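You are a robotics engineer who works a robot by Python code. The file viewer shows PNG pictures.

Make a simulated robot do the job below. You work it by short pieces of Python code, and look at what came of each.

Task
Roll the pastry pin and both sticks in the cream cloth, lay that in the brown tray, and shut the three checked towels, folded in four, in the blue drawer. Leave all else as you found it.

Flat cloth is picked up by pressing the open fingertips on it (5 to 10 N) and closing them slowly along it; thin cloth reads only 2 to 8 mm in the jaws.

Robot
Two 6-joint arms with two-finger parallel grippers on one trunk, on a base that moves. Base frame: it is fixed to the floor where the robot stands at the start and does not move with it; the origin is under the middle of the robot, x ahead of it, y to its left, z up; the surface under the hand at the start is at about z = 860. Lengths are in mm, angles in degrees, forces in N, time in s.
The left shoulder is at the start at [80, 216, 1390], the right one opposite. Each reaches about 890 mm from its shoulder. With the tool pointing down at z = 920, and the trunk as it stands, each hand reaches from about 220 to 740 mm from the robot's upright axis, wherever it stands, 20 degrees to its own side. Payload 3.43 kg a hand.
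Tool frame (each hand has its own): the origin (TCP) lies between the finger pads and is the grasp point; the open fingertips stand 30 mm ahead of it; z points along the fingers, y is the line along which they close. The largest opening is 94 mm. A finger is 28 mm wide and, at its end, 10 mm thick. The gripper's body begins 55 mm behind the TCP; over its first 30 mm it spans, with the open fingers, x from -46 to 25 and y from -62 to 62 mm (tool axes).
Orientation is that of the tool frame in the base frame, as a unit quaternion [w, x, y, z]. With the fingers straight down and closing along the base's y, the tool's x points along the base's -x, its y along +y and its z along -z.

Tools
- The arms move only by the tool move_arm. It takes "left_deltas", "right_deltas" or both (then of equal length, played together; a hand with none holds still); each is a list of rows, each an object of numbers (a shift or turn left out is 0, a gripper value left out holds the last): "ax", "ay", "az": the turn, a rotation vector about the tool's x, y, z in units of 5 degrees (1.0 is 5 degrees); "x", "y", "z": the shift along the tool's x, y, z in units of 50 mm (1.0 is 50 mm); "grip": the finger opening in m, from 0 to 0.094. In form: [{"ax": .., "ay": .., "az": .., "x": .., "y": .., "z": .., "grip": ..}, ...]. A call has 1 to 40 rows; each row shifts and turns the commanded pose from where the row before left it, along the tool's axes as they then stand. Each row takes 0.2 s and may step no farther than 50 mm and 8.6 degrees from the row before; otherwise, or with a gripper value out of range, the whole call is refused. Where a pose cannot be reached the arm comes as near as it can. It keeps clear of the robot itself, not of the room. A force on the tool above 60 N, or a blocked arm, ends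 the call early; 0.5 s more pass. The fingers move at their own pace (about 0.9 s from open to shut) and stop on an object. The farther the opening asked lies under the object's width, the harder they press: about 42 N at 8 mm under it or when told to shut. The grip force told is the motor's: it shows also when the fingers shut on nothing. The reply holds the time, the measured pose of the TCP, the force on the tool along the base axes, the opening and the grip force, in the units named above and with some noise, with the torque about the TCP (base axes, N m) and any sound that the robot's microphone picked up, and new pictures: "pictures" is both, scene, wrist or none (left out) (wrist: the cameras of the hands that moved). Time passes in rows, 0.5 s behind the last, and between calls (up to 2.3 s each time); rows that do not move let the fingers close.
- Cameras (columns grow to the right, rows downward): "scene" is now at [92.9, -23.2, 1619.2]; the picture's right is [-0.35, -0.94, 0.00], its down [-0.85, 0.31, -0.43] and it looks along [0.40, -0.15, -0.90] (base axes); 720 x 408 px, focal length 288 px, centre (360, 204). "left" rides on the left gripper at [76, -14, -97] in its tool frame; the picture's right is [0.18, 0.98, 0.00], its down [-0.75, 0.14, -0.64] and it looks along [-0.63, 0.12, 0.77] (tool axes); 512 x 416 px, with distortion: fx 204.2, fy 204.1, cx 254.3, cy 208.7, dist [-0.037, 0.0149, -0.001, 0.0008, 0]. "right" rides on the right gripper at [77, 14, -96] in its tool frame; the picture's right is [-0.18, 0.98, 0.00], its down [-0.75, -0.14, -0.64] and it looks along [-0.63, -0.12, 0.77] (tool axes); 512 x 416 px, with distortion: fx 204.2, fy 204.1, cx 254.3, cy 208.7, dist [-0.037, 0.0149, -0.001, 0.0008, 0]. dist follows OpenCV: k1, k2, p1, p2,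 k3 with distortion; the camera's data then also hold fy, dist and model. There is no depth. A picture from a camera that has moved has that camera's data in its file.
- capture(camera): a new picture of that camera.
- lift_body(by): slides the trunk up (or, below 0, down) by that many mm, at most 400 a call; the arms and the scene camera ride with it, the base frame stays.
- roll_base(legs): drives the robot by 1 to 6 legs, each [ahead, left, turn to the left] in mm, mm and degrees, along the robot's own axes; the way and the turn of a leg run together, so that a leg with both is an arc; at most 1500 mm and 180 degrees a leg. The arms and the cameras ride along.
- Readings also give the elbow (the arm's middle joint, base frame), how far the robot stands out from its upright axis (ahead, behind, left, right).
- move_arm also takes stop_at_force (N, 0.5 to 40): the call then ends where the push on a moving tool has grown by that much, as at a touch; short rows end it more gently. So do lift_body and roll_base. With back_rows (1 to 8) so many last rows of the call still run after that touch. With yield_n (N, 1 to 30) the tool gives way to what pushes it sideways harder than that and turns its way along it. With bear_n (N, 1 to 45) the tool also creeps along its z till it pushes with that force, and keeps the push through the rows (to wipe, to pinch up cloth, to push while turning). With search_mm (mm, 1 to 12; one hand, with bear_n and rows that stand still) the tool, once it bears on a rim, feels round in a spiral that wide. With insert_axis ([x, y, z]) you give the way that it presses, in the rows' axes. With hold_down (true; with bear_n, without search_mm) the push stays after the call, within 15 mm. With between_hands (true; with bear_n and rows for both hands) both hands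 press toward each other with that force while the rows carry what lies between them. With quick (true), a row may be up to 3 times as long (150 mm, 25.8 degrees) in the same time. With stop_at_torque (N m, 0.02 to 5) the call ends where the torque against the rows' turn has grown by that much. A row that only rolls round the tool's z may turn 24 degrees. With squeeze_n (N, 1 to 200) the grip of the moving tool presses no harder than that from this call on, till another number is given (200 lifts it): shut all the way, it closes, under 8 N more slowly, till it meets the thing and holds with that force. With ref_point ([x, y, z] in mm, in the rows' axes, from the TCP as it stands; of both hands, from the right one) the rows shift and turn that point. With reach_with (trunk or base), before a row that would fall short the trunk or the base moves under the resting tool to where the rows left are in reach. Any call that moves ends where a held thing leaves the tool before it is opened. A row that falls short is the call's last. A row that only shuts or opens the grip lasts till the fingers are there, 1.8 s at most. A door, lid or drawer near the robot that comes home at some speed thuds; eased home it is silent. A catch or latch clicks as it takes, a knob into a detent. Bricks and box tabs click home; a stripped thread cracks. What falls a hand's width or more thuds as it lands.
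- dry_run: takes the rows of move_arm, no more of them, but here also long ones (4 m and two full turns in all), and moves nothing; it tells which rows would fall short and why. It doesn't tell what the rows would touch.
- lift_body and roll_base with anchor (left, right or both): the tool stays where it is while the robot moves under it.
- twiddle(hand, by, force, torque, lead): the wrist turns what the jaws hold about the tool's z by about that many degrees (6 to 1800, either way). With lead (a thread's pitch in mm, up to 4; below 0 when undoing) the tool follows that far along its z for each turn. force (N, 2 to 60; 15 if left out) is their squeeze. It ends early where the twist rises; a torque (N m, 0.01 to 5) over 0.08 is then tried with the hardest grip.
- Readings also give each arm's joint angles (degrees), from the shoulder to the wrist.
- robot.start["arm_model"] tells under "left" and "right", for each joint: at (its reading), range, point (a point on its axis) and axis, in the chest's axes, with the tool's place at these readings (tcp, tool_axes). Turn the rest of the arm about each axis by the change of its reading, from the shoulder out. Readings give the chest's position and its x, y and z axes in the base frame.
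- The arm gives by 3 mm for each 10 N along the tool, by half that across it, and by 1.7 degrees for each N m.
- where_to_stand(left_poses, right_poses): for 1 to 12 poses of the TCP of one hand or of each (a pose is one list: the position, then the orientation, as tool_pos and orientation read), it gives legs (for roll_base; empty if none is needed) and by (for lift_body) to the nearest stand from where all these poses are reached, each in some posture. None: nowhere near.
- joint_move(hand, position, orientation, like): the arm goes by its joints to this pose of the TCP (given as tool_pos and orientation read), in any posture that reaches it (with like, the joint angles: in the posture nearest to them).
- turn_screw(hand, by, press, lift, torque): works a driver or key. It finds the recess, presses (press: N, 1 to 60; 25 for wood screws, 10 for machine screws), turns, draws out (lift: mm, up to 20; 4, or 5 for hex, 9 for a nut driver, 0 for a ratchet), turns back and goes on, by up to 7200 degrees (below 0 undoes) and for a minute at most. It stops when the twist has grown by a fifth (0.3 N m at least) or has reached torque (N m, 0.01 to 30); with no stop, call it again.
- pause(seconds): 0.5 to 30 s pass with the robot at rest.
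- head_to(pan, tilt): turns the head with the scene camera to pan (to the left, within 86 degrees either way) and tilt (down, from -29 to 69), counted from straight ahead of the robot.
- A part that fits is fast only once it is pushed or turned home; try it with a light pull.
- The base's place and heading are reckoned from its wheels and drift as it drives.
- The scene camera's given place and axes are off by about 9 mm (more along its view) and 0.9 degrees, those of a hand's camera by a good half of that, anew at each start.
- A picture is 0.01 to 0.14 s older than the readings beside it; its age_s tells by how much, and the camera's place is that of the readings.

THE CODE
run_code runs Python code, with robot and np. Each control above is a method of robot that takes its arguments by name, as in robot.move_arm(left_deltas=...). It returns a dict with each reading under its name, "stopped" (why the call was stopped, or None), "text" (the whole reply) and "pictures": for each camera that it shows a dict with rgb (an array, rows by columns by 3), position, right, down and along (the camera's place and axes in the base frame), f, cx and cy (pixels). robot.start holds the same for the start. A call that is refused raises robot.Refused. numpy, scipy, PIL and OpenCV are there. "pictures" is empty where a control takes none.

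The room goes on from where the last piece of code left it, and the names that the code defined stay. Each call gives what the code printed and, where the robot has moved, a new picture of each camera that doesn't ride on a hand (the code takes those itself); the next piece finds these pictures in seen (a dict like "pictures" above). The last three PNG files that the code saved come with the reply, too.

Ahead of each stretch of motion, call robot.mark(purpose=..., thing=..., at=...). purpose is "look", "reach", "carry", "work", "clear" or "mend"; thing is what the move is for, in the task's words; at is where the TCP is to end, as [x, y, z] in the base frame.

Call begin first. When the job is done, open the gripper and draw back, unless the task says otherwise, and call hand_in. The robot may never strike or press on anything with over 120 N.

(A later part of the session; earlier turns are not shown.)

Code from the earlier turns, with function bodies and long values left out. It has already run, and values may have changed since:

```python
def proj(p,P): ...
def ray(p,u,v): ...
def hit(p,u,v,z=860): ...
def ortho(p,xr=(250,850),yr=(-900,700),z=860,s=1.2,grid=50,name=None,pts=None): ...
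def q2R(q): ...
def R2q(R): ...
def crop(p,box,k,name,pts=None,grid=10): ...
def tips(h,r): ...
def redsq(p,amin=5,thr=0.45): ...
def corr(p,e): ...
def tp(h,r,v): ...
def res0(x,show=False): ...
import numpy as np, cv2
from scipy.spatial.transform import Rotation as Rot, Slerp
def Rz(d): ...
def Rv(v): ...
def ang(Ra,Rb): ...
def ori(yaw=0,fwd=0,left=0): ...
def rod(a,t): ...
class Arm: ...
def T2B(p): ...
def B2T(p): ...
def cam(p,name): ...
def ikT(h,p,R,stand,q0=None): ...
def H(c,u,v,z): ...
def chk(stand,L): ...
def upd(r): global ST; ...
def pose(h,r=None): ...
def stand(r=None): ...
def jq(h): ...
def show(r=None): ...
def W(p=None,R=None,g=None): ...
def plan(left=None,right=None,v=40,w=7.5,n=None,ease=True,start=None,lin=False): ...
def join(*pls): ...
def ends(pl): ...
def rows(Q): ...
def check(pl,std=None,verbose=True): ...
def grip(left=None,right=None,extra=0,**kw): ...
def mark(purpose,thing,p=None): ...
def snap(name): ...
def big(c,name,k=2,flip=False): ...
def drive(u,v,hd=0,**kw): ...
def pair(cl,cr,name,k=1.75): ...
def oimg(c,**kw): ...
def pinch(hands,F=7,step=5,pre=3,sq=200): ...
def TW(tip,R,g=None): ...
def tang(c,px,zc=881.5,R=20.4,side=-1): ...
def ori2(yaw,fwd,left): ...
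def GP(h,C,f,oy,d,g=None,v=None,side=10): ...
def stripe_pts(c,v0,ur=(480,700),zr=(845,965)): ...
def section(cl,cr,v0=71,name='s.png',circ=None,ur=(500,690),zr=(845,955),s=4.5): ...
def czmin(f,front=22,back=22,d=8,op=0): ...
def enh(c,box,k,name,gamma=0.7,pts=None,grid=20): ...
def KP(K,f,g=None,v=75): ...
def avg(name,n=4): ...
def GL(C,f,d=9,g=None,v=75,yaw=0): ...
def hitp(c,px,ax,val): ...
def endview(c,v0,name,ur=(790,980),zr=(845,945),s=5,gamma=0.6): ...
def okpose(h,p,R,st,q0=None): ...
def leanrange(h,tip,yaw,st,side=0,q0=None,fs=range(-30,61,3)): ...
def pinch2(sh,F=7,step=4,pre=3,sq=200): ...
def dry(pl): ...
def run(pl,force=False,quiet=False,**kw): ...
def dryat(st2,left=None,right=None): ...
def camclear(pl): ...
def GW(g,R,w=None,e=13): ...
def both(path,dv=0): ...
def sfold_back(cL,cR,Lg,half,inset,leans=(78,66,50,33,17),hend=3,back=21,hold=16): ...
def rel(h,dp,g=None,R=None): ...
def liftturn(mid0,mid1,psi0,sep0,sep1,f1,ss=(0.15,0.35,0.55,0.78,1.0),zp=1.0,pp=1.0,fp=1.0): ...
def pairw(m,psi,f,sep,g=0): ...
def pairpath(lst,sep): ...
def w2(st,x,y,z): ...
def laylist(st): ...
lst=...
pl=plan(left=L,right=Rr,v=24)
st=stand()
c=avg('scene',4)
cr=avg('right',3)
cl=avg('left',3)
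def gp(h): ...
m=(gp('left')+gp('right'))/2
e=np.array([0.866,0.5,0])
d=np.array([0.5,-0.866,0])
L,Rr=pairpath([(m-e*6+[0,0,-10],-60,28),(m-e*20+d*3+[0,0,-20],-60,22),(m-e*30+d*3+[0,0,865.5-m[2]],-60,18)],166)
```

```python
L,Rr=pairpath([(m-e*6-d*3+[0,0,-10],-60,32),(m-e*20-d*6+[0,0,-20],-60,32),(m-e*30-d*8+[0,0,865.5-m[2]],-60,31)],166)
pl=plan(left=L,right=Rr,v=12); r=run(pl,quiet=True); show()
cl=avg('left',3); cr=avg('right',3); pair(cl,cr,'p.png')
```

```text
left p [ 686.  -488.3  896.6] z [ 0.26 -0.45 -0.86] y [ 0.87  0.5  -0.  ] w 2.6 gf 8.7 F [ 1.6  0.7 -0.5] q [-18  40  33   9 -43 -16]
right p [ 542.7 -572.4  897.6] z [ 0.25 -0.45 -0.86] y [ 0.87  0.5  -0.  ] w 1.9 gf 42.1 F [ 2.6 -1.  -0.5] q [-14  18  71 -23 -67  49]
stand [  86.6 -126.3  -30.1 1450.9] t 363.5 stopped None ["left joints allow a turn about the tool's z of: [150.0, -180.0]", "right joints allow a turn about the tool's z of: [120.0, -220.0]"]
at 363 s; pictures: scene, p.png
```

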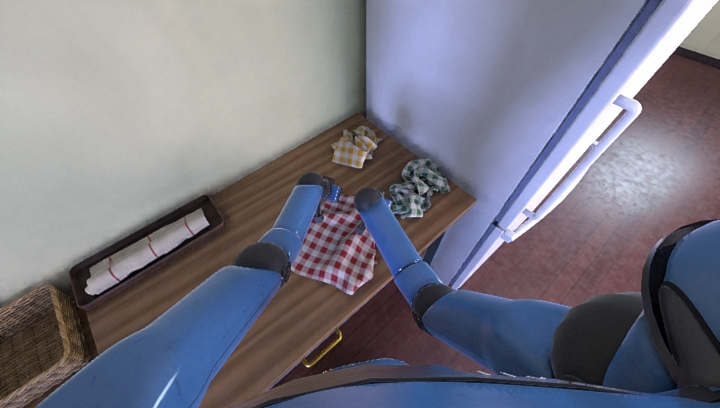

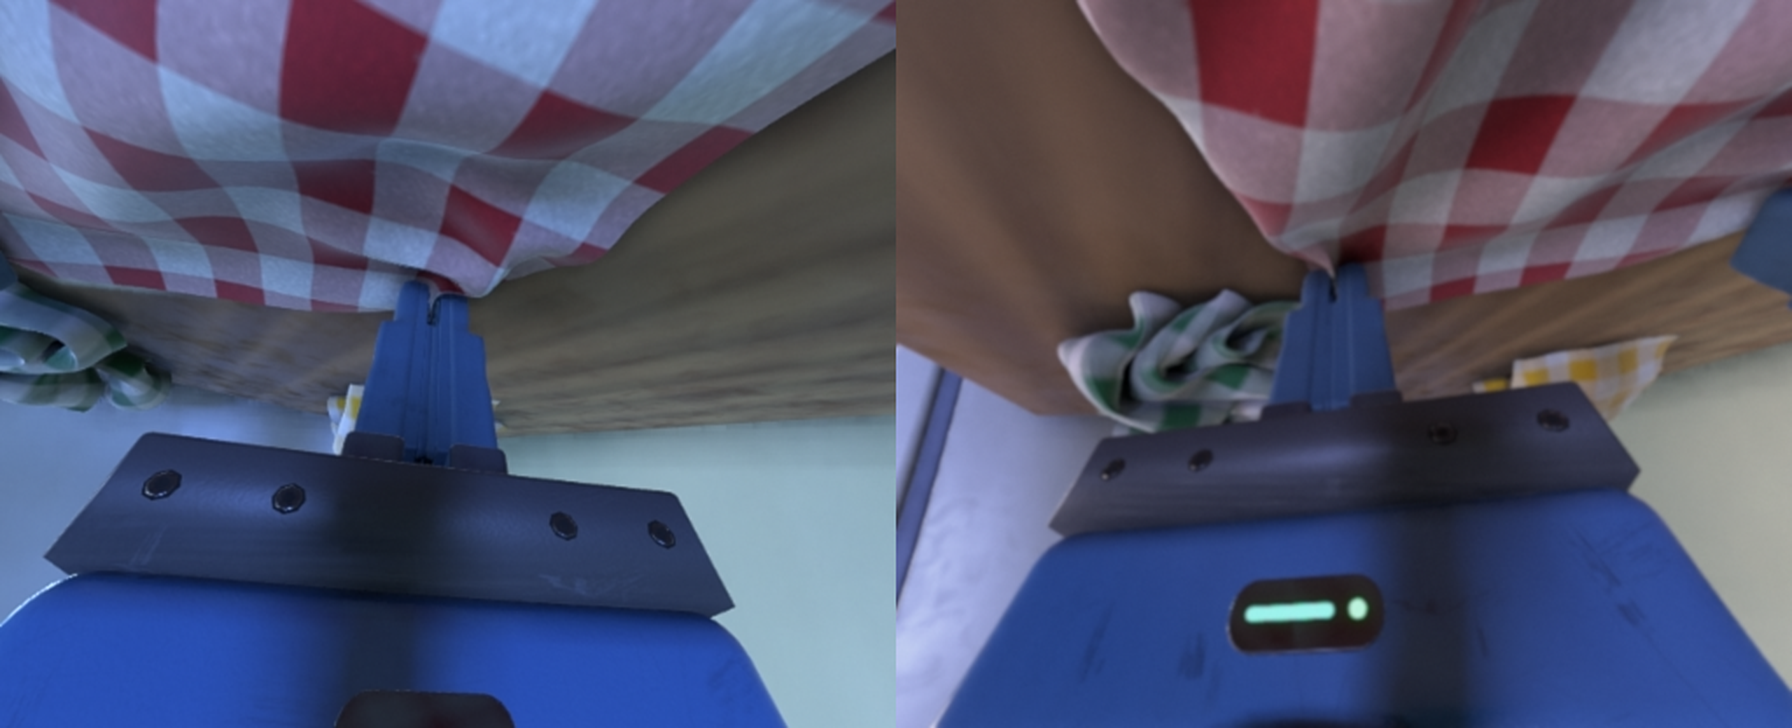

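```python
st=stand(); st3=(10,-330,0,1451)
def xfer(w,stA,stB):
    """waypoint given for stand stB -> same arm pose at stand stA"""
    RZ=Rot.from_euler('z',stA[2]-stB[2],degrees=True).as_matrix()
    return W(RZ@(np.array(w[0])-np.array([stB[0],stB[1],stB[3]]))+np.array([stA[0],stA[1],stA[3]]),RZ@w[1],w[2])
pl=plan(left=[rel('left',e*10,34)],right=[rel('right',-e*3,30)],n=4); r=run(pl,quiet=True)
Rp=Rot.from_euler('z',26,degrees=True).as_matrix()@ori(0,17)
hl=xfer(TW((598,-232,940),Rp,32),st,st3); hr=xfer(TW((705,-462,940),Rp,32),st,st3)
pl=plan(left=[rel('left',(0,0,45),34),hl],right=[rel('right',(0,0,45),32),hr],v=30); r=run(pl,quiet=True); show()
c=avg('scene',4); _=ortho(c,(300,850),(-750,-50),z=863,s=1.8,name='o.png')
cl=avg('left',3); cr=avg('right',3); pair(cl,cr,'p.png')
```

```text
left p [ 635.7 -336.   969.1] z [ 0.29 -0.02 -0.96] y [0.07 1.   0.  ] w 33.6 gf 0.1 F [ 1.2 -1.1 -1.2] q [-18  19  85 -12 -92  43]
right p [ 613.  -588.8  968.5] z [ 0.29 -0.02 -0.96] y [0.08 1.   0.  ] w 32.9 gf 0.0 F [ 0.5  0.8 -1.4] q [ -6  35  60   6 -79 -21]
stand [  86.6 -126.6  -30.1 1450.9] t 369.0 stopped None ["left joints allow a turn about the tool's z of: [210.0, -130.0]", "right joints allow a turn about the tool's z of: [190.0, -150.0]"]
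at 369 s; pictures: scene, o.png, p.png
```

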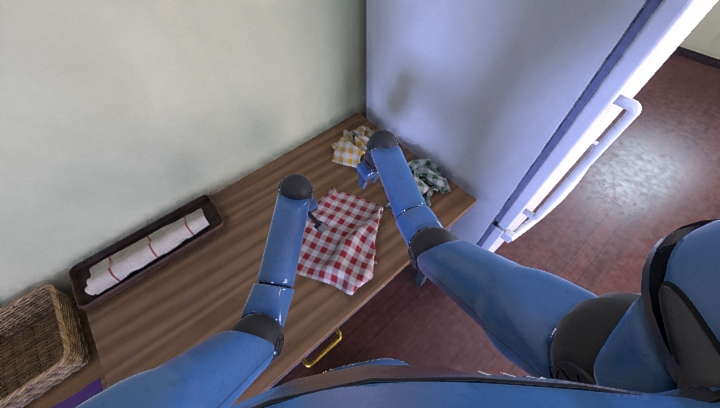

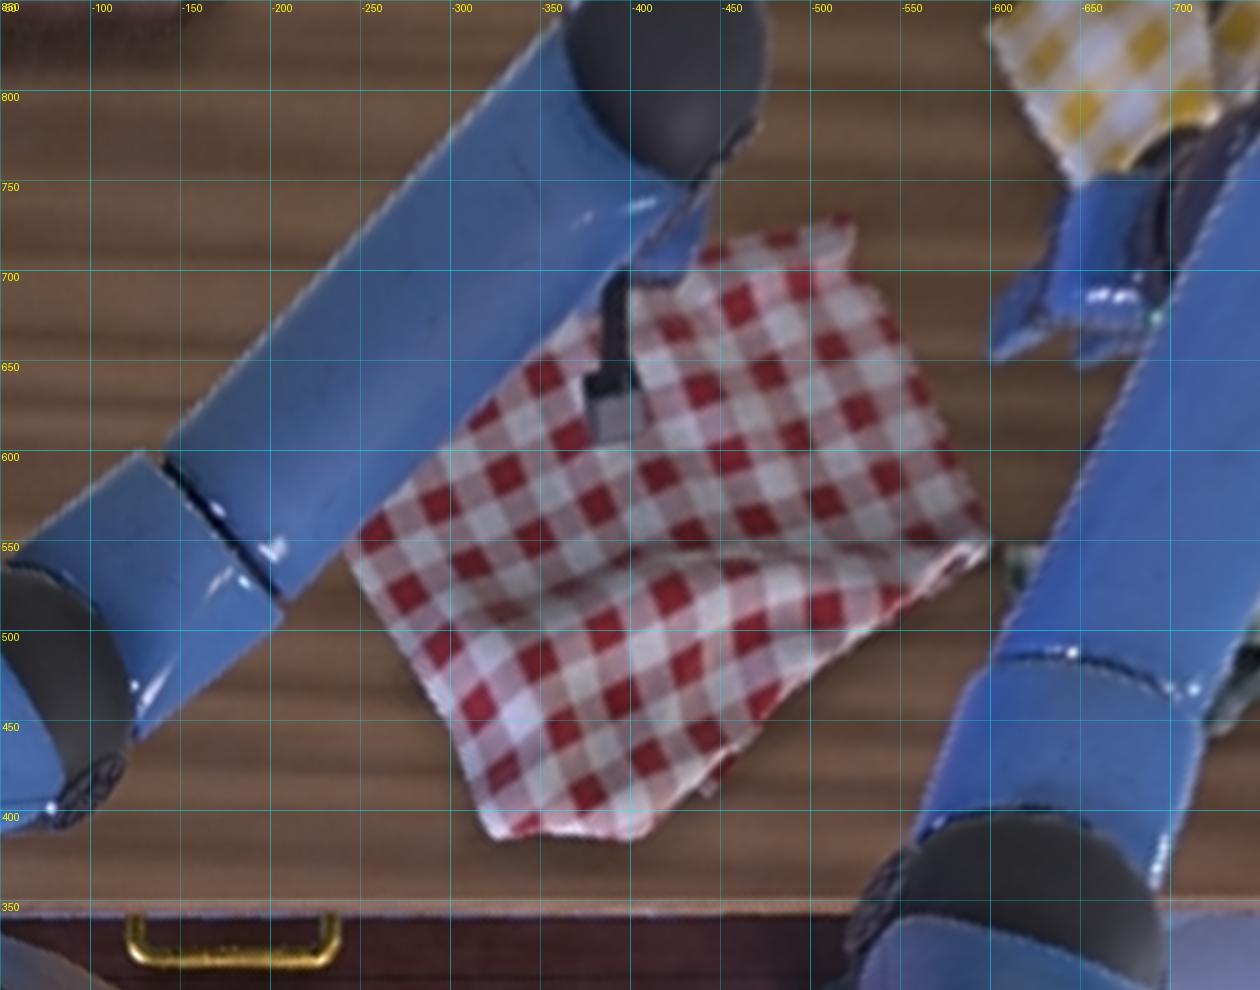

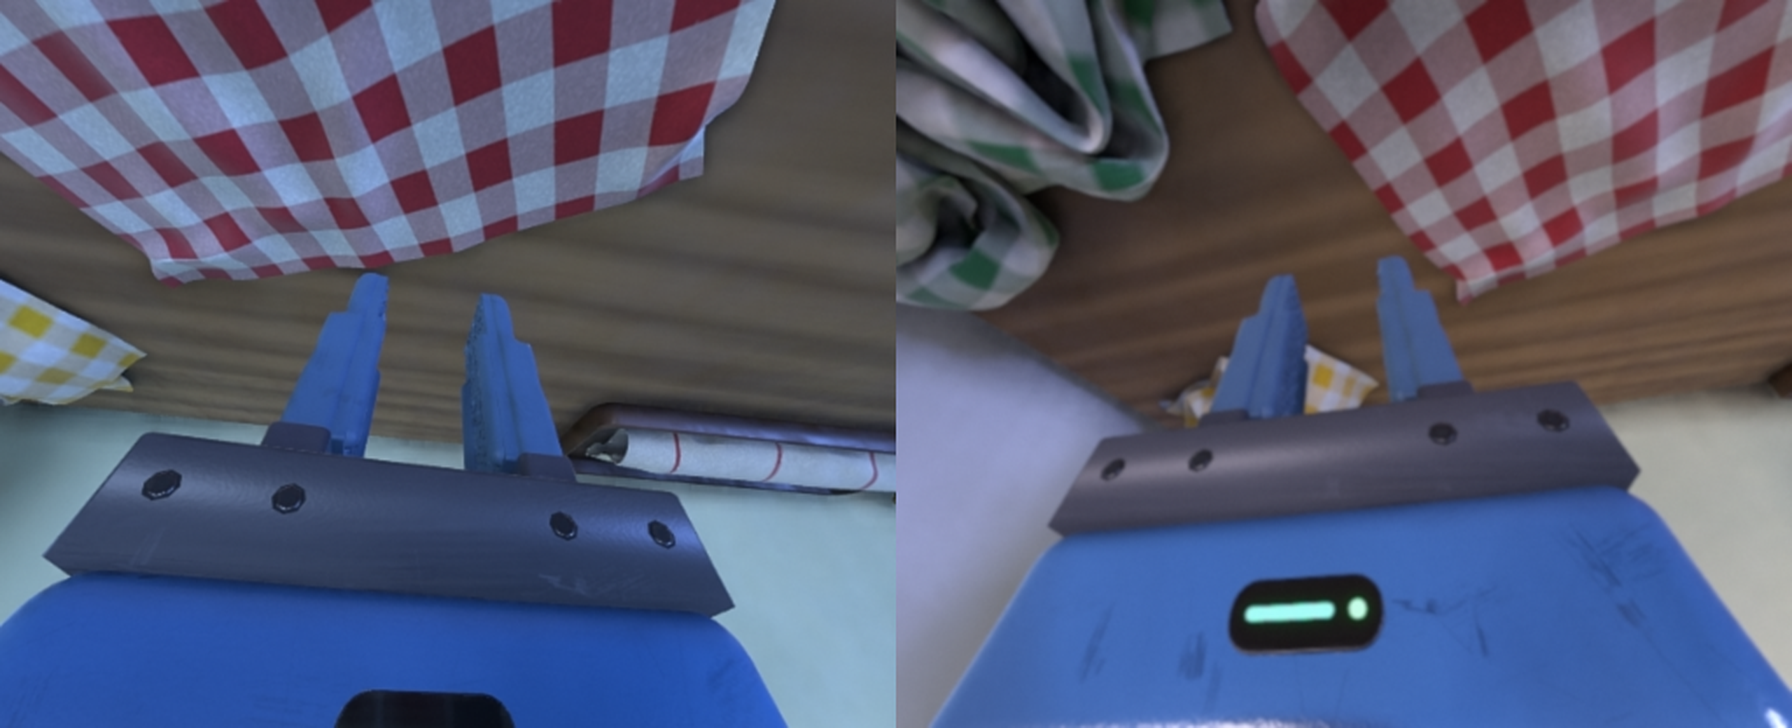

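```python
mark('reach','red checked towel',(665,-372,892))
drive(20,-355,0)
cl=avg('left',3); cr=avg('right',3); pair(cl,cr,'p.png')
_=ortho(cl,(530,690),(-320,-160),z=862,s=5,grid=20,name='o1.png')
_=ortho(cr,(630,790),(-580,-420),z=862,s=5,grid=20,name='o2.png')
```

```text
left p [ 601.7 -273.3  968.4] z [ 0.26  0.13 -0.96] y [-0.42  0.91  0.  ] w 33.6 gf 0.1 F [ 0.6 -1.2  0.2] q [-18  19  85 -12 -92  43]
right p [ 703.  -505.2  969.3] z [ 0.27  0.12 -0.96] y [-0.41  0.91 -0.  ] w 32.9 gf 0.1 F [-0.2 -0.7 -1.7] q [ -6  34  61   6 -79 -20]
stand [  19.4 -353.9   -1.2 1450.9] t 371.1 stopped None []
at 371 s; pictures: scene, p.png, o1.png, o2.png
```

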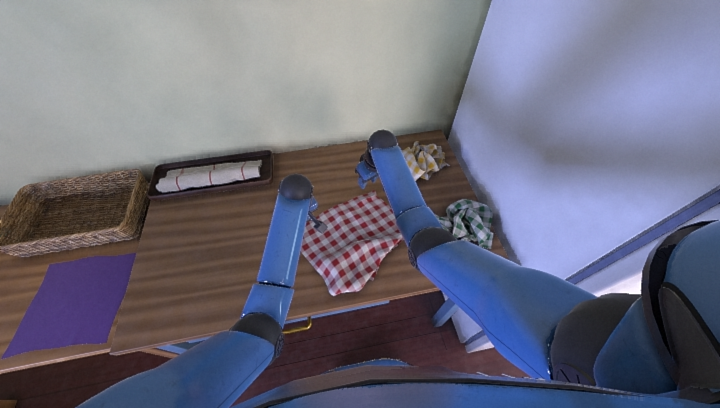

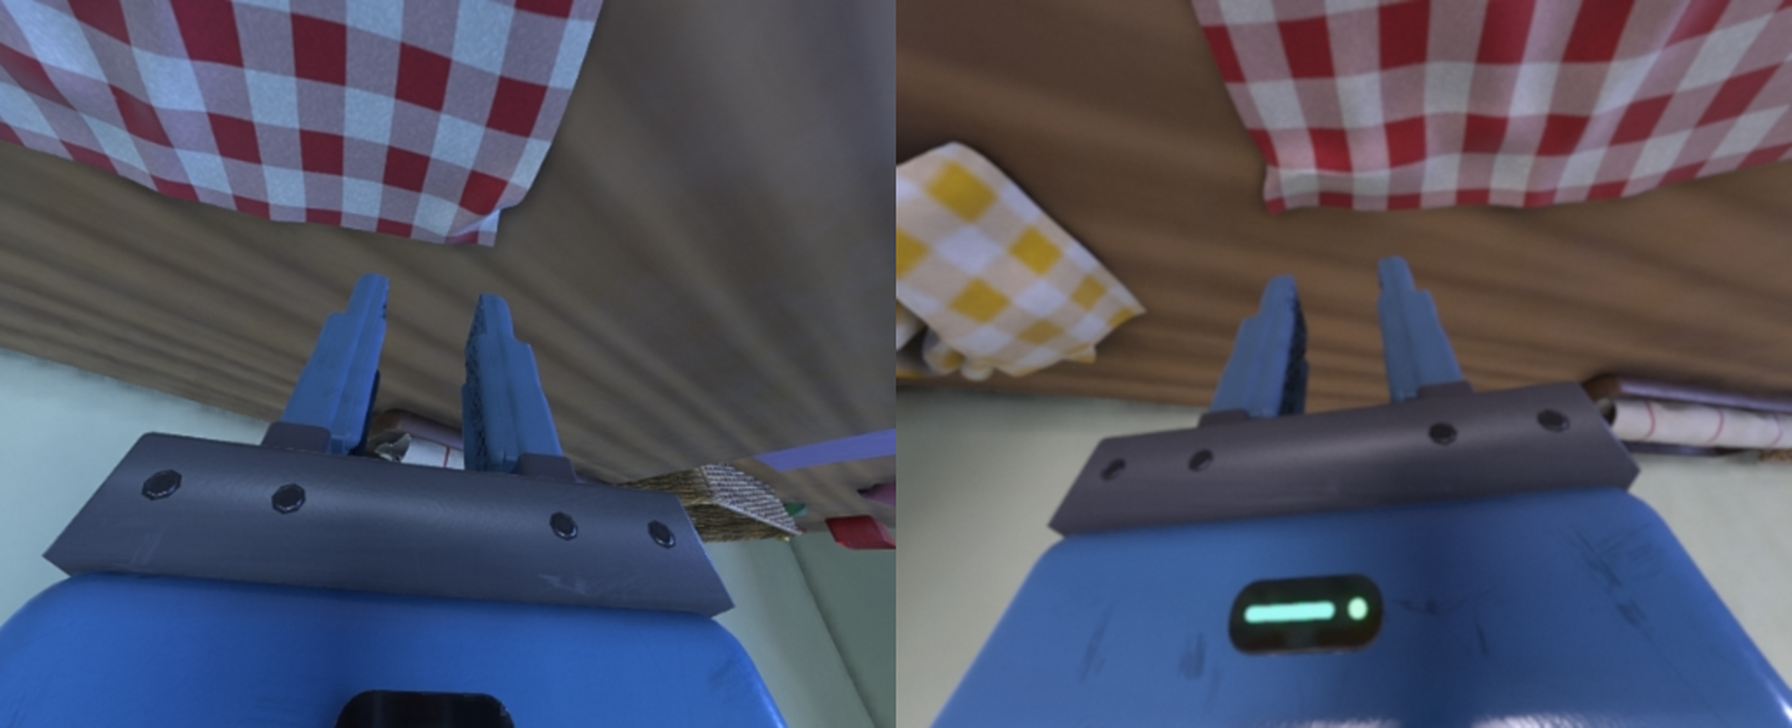

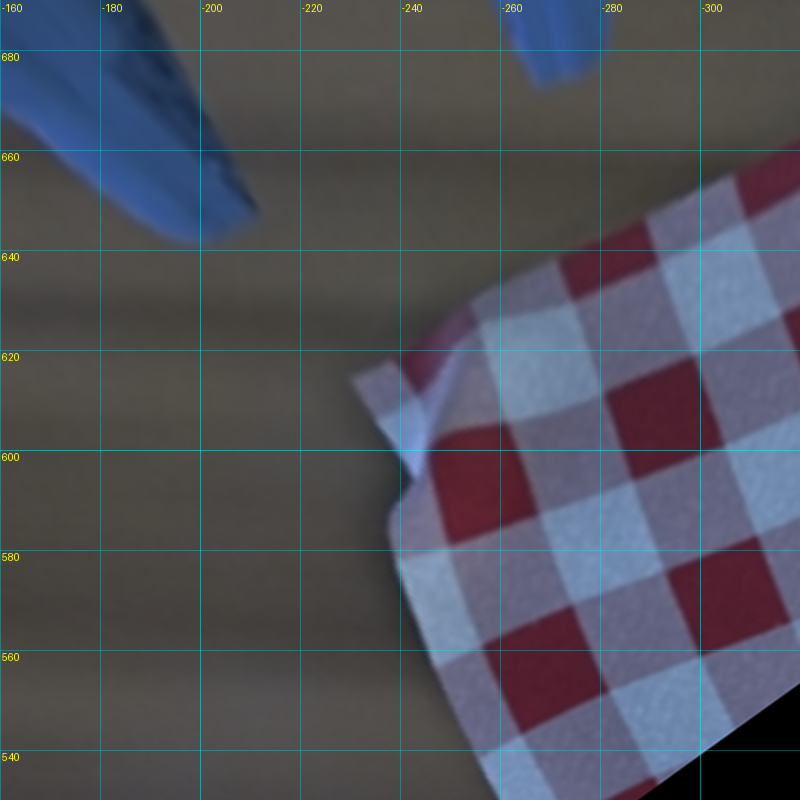

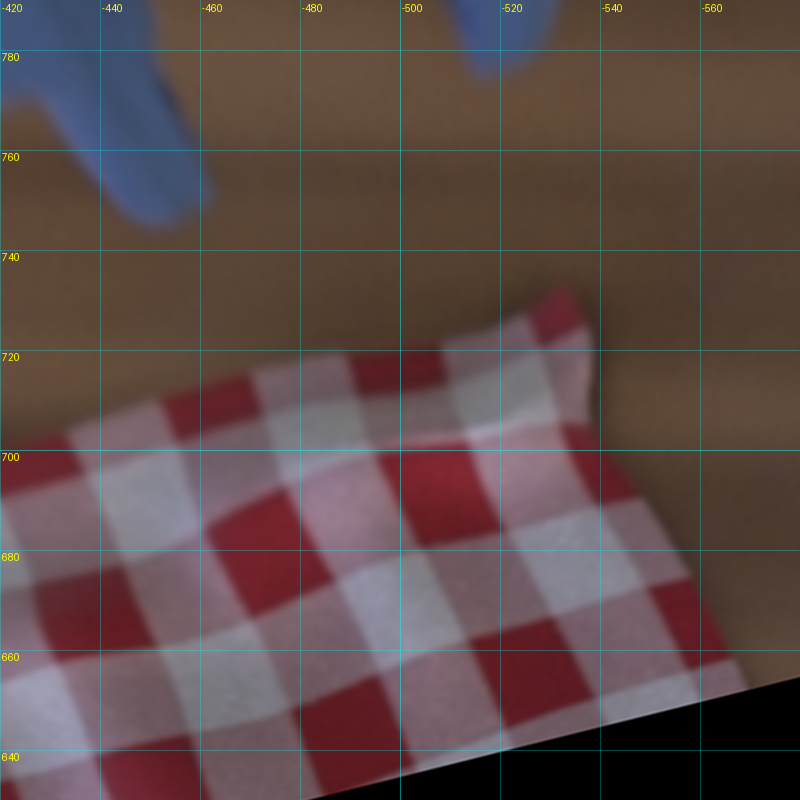

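```python
def RZ(a): return Rot.from_euler('z',a,degrees=True).as_matrix()
def cornerw(corner,yaw,side,f,z=862.8,g=32,along=23,inside=4):
    """side=+1: corner is at the +y end (left hand), -1: at the -y end"""
    e=RZ(yaw)@[0,1,0]; d=RZ(yaw)@[1,0,0]; R=RZ(yaw)@ori(0,f)
    p=np.array([corner[0],corner[1],z])-side*along*e-(inside+13*np.cos(np.radians(f)))*d
    return GW(p,R,g),e
for f in (0,4,8,12):
    wl,eL=cornerw((615,-230),26,1,0); wr,eR=cornerw((733,-535),18,-1,f)
    print(f,dryat(stand(),left=[wl],right=[wr])[:150])
```

```text
0 right hand would fall short: row 1 (row 1: the arm is stretched; short by 30.0 mm and 7.0 degrees; the last pose is in reach with the trunk moved by -
4 right hand would fall short: row 1 (row 1: the arm is stretched; short by 21.0 mm and 4.0 degrees; the last pose is in reach with the trunk moved by -
8 right hand would fall short: row 1 (row 1: the arm is stretched; short by 11.0 mm and 2.0 degrees; the last pose is in reach with the trunk moved by -
12 every row is in reach
at 371 s; pictures: scene
```

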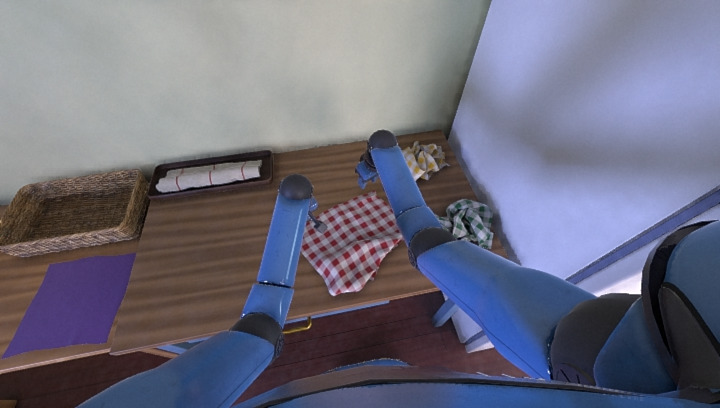

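```python
wl,eL=cornerw((615,-230),26,1,8,z=863); wr,eR=cornerw((733,-535),18,-1,15,z=863)
up=lambda w,dz: W(np.array(w[0])+[0,0,dz],w[1],w[2])
pl=plan(left=[up(wl,25),wl],right=[up(wr,25),wr],v=18); r=run(pl,quiet=True); show()
r=pinch2({'left':-12*eL,'right':12*eR})
cl=avg('left',3); cr=avg('right',3); pair(cl,cr,'p.png')
```

```text
left p [ 617.7 -256.1  894.5] z [ 0.13  0.06 -0.99] y [-0.44  0.9   0.  ] w 33.6 gf 0.1 F [-1.7 -0.4  0.4] q [-13  25  65  -6 -83  41]
right p [ 714.  -518.3  895. ] z [ 0.25  0.08 -0.97] y [-0.31  0.95  0.  ] w 31.9 gf 0.1 F [ 1.   0.1 -1.6] q [ -5  42  33   4 -61 -16]
stand [  19.8 -357.    -1.2 1450.9] t 373.3 stopped None ["left joints allow a turn about the tool's z of: [210.0, -130.0]", "right joints allow a turn about the tool's z of: [180.0, -150.0]"]
left p [ 623.1 -266.1  892.8] z [ 0.13  0.06 -0.99] y [-0.44  0.9  -0.  ] w 2.9 gf 7.6 F [-1.7  0.2  4.3] q [-14  27  61  -5 -82  42]
right p [ 713.3 -506.9  893.9] z [ 0.25  0.08 -0.96] y [-0.31  0.95 -0.  ] w 1.7 gf 41.6 F [ 1.6 -1.5  7.3] q [ -6  44  30   4 -59 -14]
stand [  16.5 -356.8   -1.2 1451. ] t 375.8 stopped None ["left joints allow a turn about the tool's z of: [210.0, -130.0]", "right joints allow a turn about the tool's z of: [180.0, -150.0]"]
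at 376 s; pictures: scene, p.png
```

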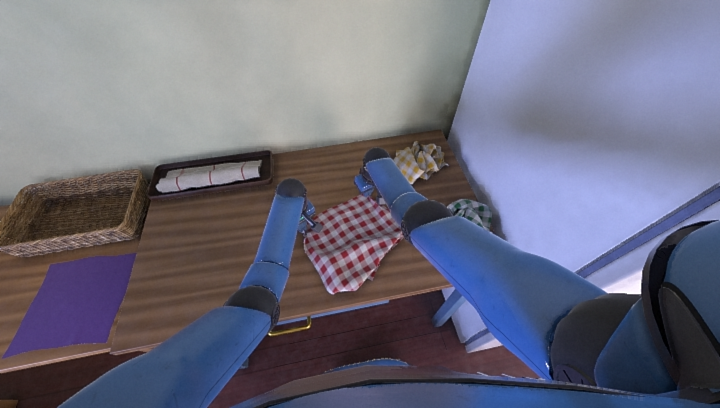

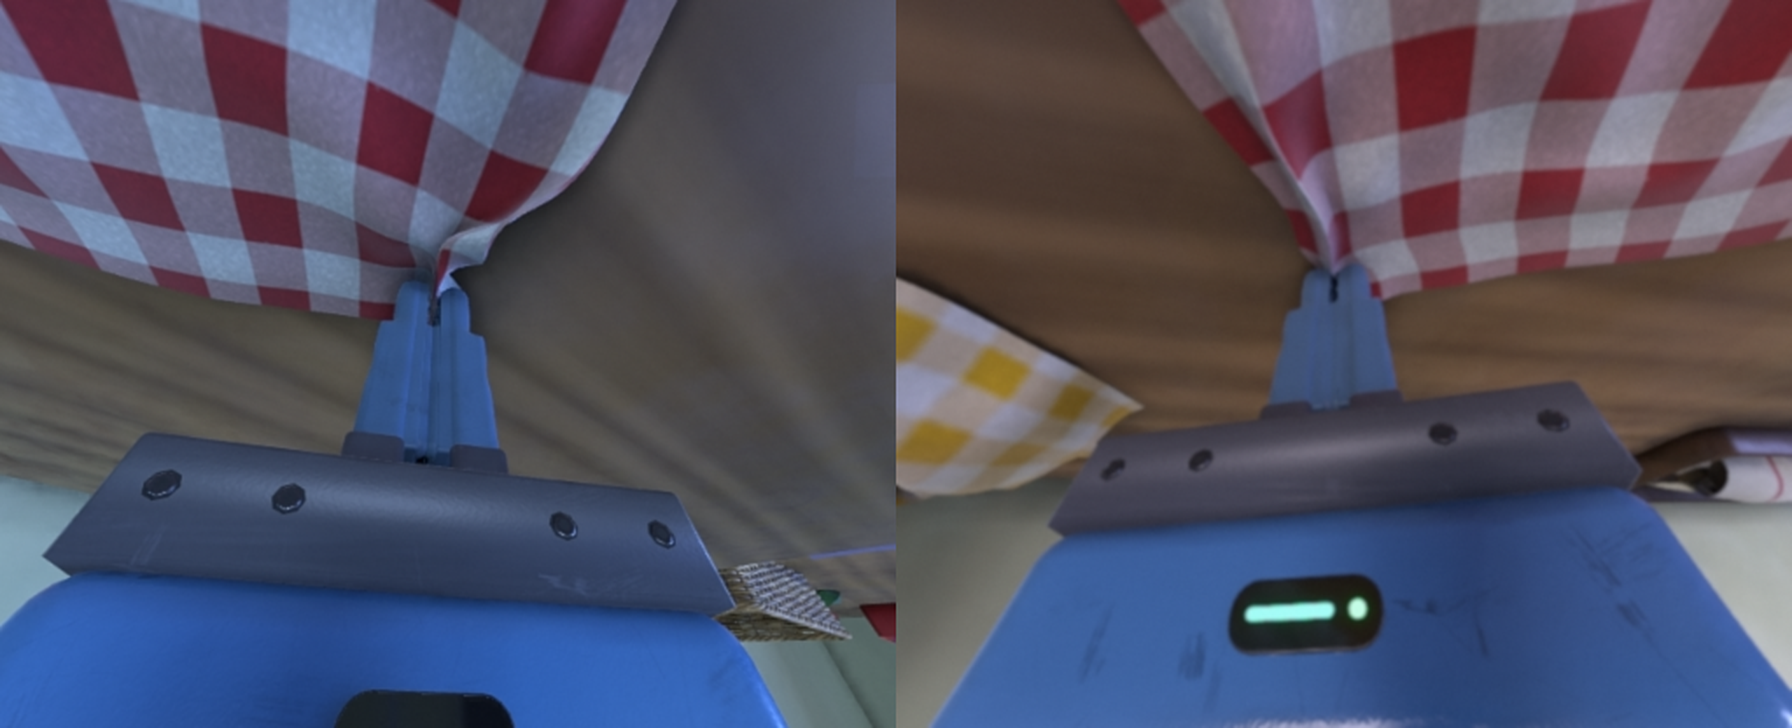

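```python
mark('work','red checked towel',(735,-355,1385))
gL,gR=gp('left'),gp('right'); m=(gL+gR)/2; sep0=np.linalg.norm(gL-gR); print(m,sep0)
def pairpath2(lst):
    ws=[pairw(m,psi,f,sep) for m,psi,f,sep in lst]; return [w[0] for w in ws],[w[1] for w in ws]
L,Rr=pairpath2([(m+[-4,2,50],19,22,sep0+6),(m+[0,10,170],12,42,270),(m+[25,20,330],4,66,276),((735,-357,1385),0,85,278)])
pl=plan(left=L,right=Rr,v=30); r=run(pl,quiet=True); show()
c=avg('scene',4); big(c,'s.png')
```

```text
[ 662.1382881  -389.19397851  861.39789242] 256.1690051758758
left p [ 708.  -221.7 1396.5] z [ 1.   -0.01 -0.09] y [0.01 1.   0.  ] w 2.9 gf 7.5 F [ 2.5 -4.5 -4.3] q [-10  31 120 -11 -66   6]
right p [ 707.5 -496.4 1395.6] z [ 1.    0.01 -0.09] y [-0.01  1.    0.01] w 1.4 gf 42.3 F [-1.1  3.6 -6.6] q [-12  31 118 -11 -65   6]
stand [  19.8 -357.    -1.2 1450.9] t 380.1 stopped None ["left joints allow a turn about the tool's z of: [170.0, -160.0]", "right joints allow a turn about the tool's z of: [160.0, -170.0]"]
at 380 s; pictures: scene, s.png
```

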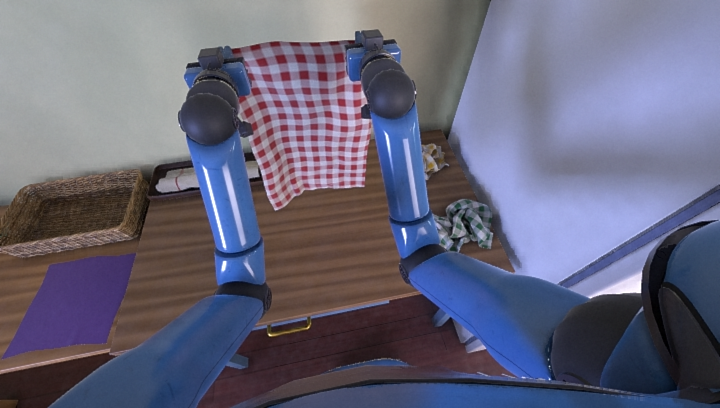

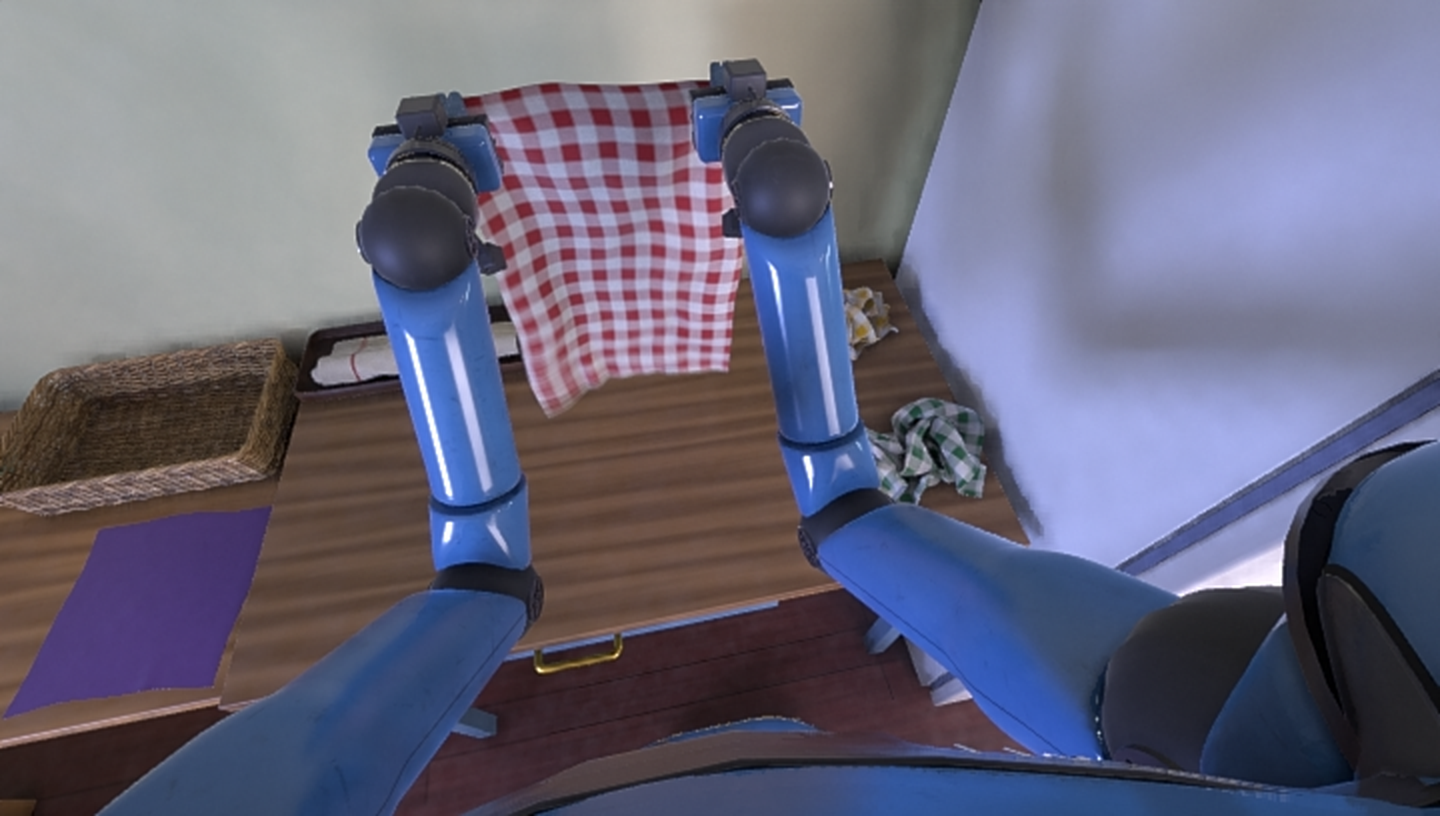

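```python
v=-359
L,Rr=pairpath2([((718,v,1350),0,85,271),((665,v,1315),0,84,271),((575,v,1238),0,81,271),((462,v,1122),0,78,271)])
pl=plan(left=L,right=Rr,v=22); r=run(pl,quiet=True); show()
c=avg('scene',6); _=ortho(c,(400,850),(-620,-100),z=862,s=2.4,grid=20,name='o.png')
```

```text
left p [ 436.7 -223.6 1140.5] z [ 0.98 -0.   -0.2 ] y [0. 1. 0.] w 2.9 gf 7.1 F [ 2.4 -2.  -2. ] q [-30 -32 139 -50 -42  48]
right p [ 435.8 -495.5 1141.8] z [ 0.98 -0.01 -0.2 ] y [ 0.    1.   -0.01] w 1.4 gf 42.0 F [-0.7  1.7 -5.1] q [-31 -30 138 -47 -42  45]
stand [  19.2 -357.    -1.2 1450.9] t 386.9 stopped None ["left joints allow a turn about the tool's z of: [220.0, -120.0]", "right joints allow a turn about the tool's z of: [120.0, -210.0]"]
at 387 s; pictures: scene, o.png
```

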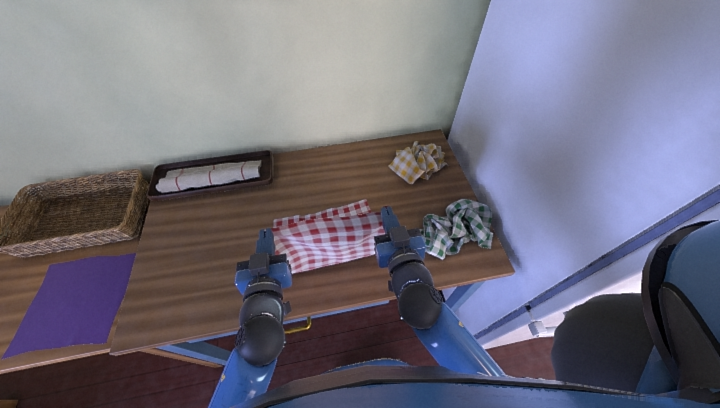

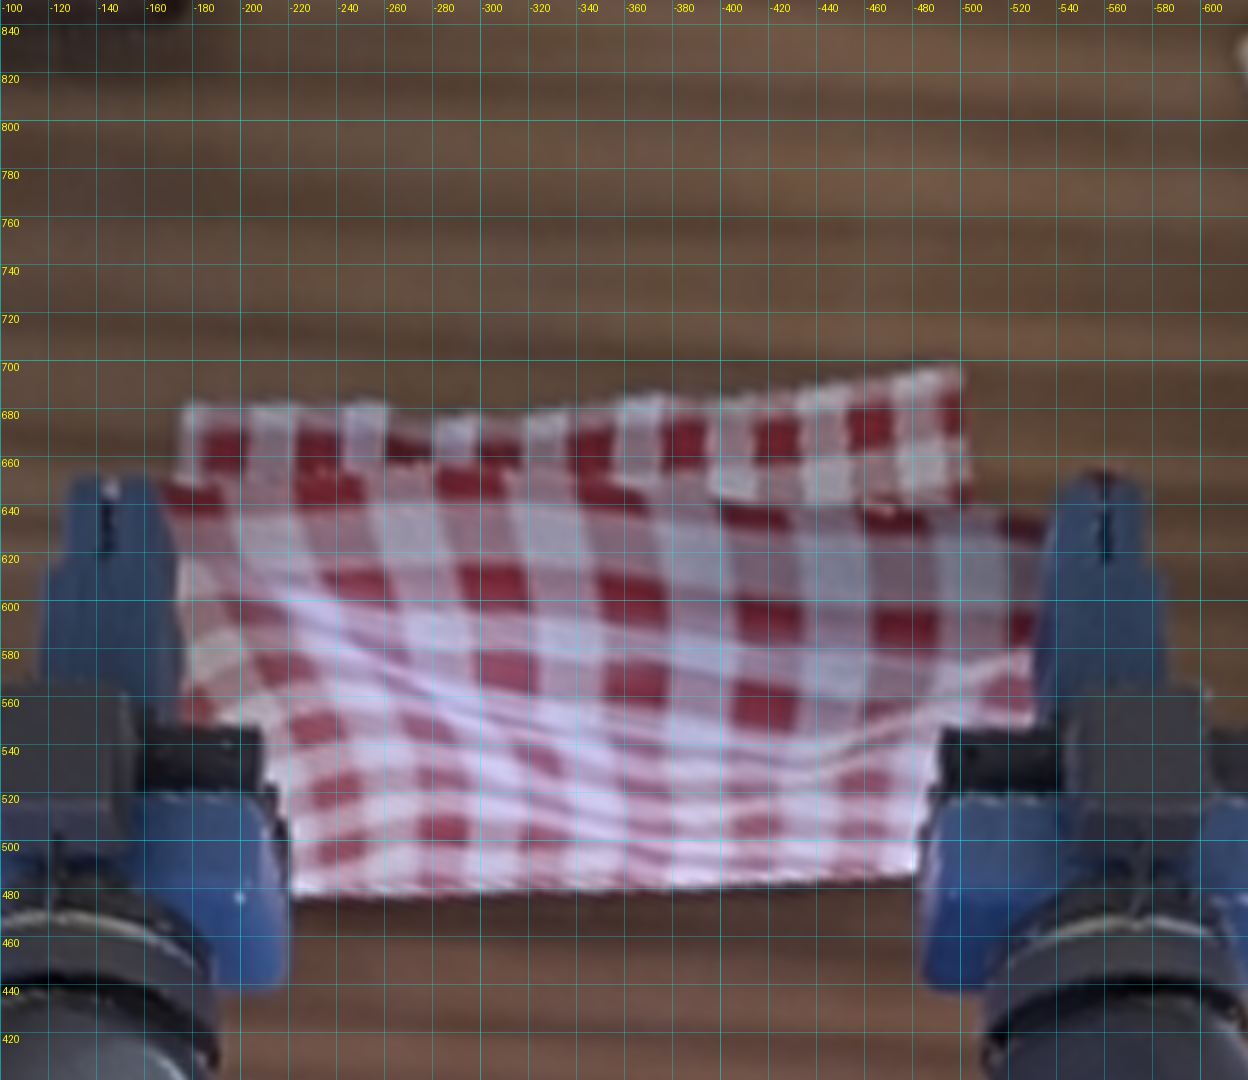

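```python
def sfold2(cL,cR,half,sep,back=27,over=7,leans=(78,66,50,33,22,17),dv=0,hend=4):
    cL=np.array(cL,float); cR=np.array(cR,float); e=(cL-cR)/np.linalg.norm(cL-cR); d=np.array([e[1],-e[0]])
    yaw=np.degrees(np.arctan2(d[1],d[0])); mid=(cL+cR)/2+dv*e; H=half-back; lst=[]
    for k,f in zip((0,0.25,0.5,0.75),leans):
        q=mid-d*(back+H*(1-k)); lst.append(((q[0],q[1],861+(H+14)*(1-k)+8*k),yaw,f,sep))
    q=mid-d*(back-over); lst.append(((q[0],q[1],861+hend+16),yaw,leans[4],sep))
    q=mid-d*back; lst.append(((q[0],q[1],861+hend),yaw,leans[5],sep))
    return lst,e,d
lst,e2,d2=sfold2((682,-176),(698,-501),248,271,dv=2)
print(np.round([l[0] for l in lst]))
L,Rr=pairpath2(lst[1:])
pl=plan(left=L,right=Rr,v=20); print(camclear(pl)); r=run(pl,quiet=True); show()
cl=avg('left',3); cr=avg('right',3); pair(cl,cr,'p.png')
c=avg('scene',6); _=ortho(c,(400,850),(-620,-100),z=862,s=2.4,grid=20,name='o.png')
```

```text
[[ 442. -349. 1096.]
 [ 497. -346. 1039.]
 [ 553. -343.  982.]
 [ 608. -341.  926.]
 [ 670. -337.  881.]
 [ 663. -338.  865.]]
108.03128660977313
left p [ 658.4 -201.6  896.1] z [ 0.28  0.01 -0.96] y [-0.05  1.   -0.  ] w 2.9 gf 6.6 F [ 0.5 -2.9  1.5] q [ -6  24  64  -3 -73  11]
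right p [ 672.3 -473.6  895.7] z [ 0.29  0.02 -0.96] y [-0.05  1.    0.  ] w 1.4 gf 41.7 F [ 0.5  4.1 -2.8] q [-12  30  55  -2 -68   8]
stand [  19.3 -357.    -1.2 1451. ] t 391.9 stopped None ["left joints allow a turn about the tool's z of: [180.0, -160.0]", "right joints allow a turn about the tool's z of: [160.0, -180.0]"]
at 392 s; pictures: scene, p.png, o.png
```

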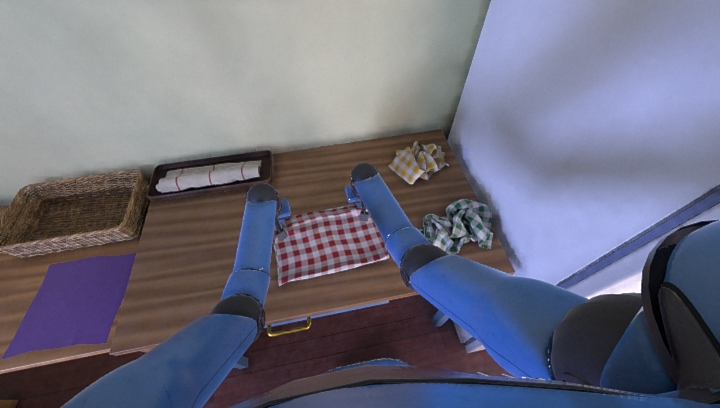

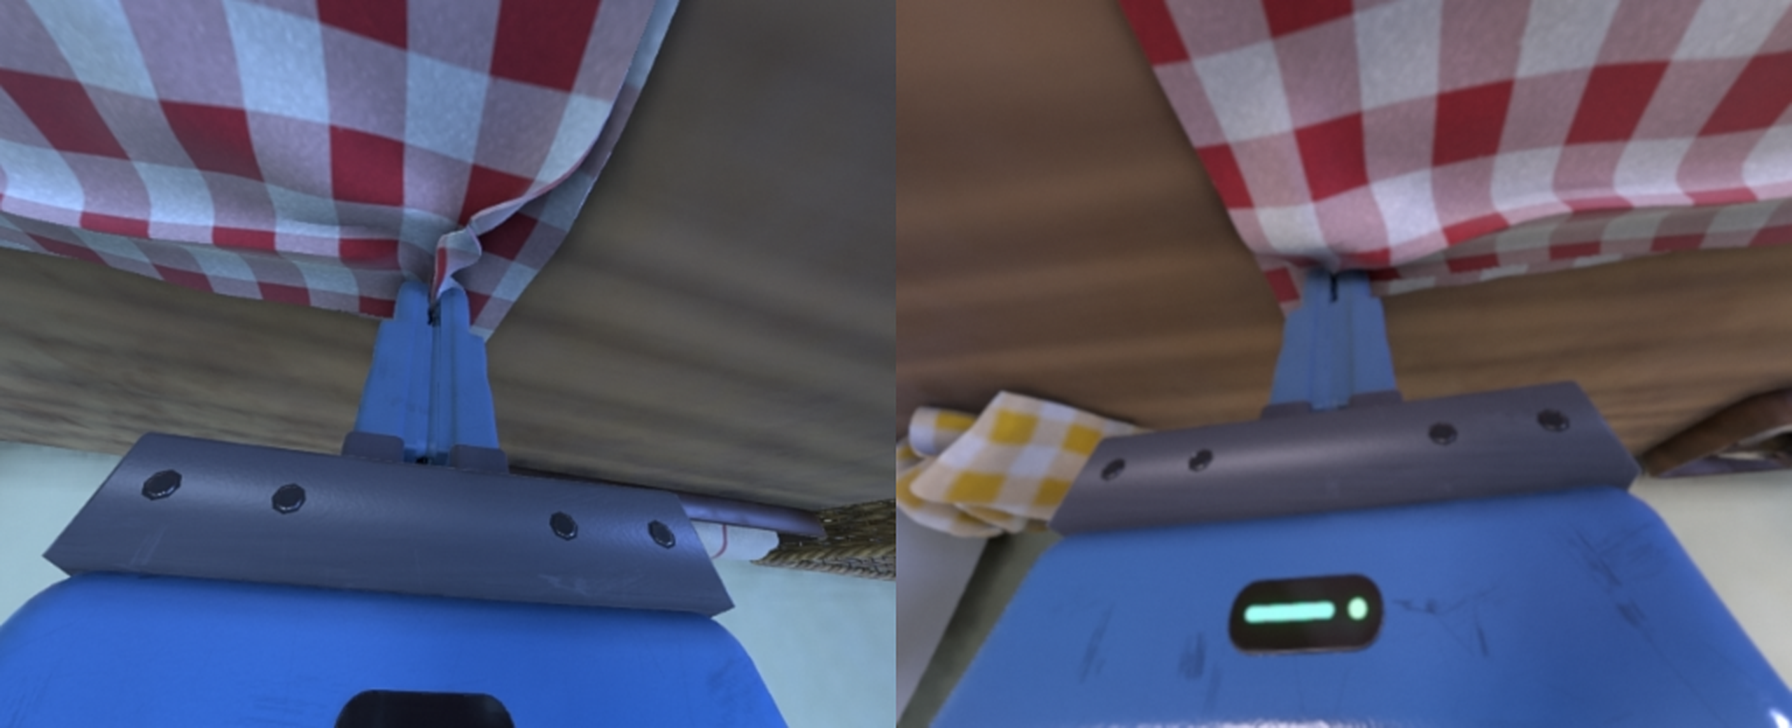

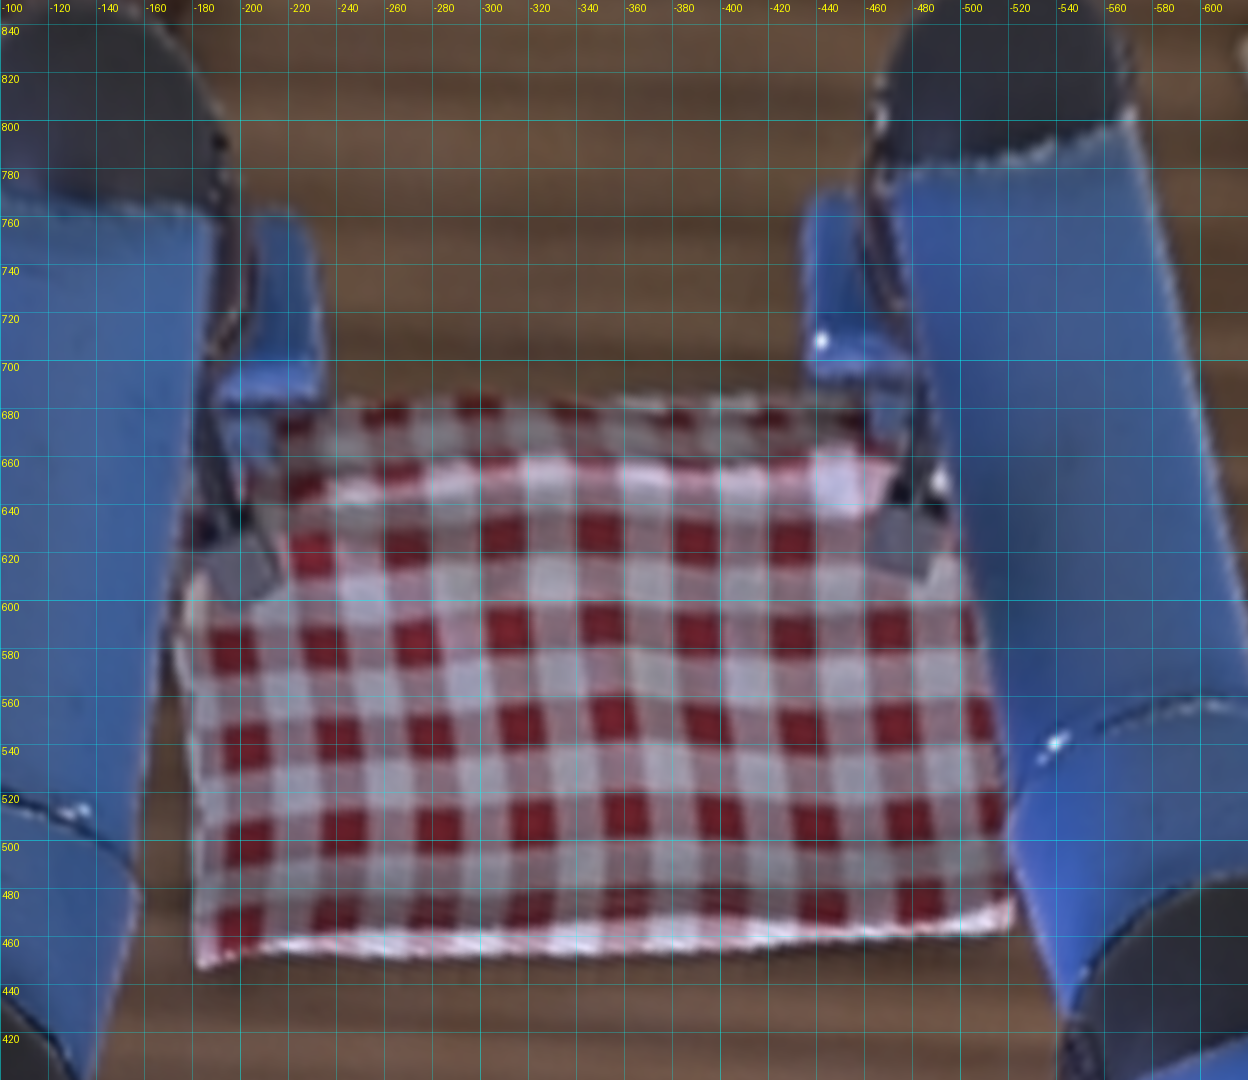

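```python
e3=np.array([e2[0],e2[1],0]); d3=np.array([d2[0],d2[1],0])
pl=plan(left=[rel('left',d3*4+[0,0,-2],0),rel('left',d3*5+e3*12+[0,0,-2],36),rel('left',d3*5+e3*12+[0,0,-1],36)],
        right=[rel('right',d3*5+[0,0,-2],0),rel('right',d3*6-e3*12+[0,0,-2],36),rel('right',d3*6-e3*12+[0,0,-1],36)],n=6)
r=run(pl,quiet=True)
mark('clear','red checked towel',(670,-340,945))
pl=plan(left=[rel('left',(0,0,50),36)],right=[rel('right',(0,0,50),36)],v=20); r=run(pl,quiet=True); show()
cl=avg('left',3); cr=avg('right',3); pair(cl,cr,'p.png')
_=ortho(cl,(590,730),(-280,-140),z=862,s=5,grid=20,name='o1.png')
_=ortho(cr,(590,730),(-540,-400),z=862,s=5,grid=20,name='o2.png')
```

```text
left p [ 662.1 -188.9  943.7] z [ 0.28  0.01 -0.96] y [-0.05  1.   -0.01] w 36.2 gf 0.1 F [ 1.6 -0.  -2.2] q [ -4  24  73  -2 -81   9]
right p [ 678.5 -485.8  943.4] z [ 0.29  0.02 -0.96] y [-0.05  1.    0.  ] w 35.8 gf 0.1 F [ 1.3  0.3 -2.5] q [-10  30  64  -2 -77   6]
stand [  19.6 -357.    -1.2 1450.9] t 395.0 stopped None ["left joints allow a turn about the tool's z of: [180.0, -160.0]", "right joints allow a turn about the tool's z of: [160.0, -180.0]"]
at 395 s; pictures: scene, p.png, o1.png, o2.png
```

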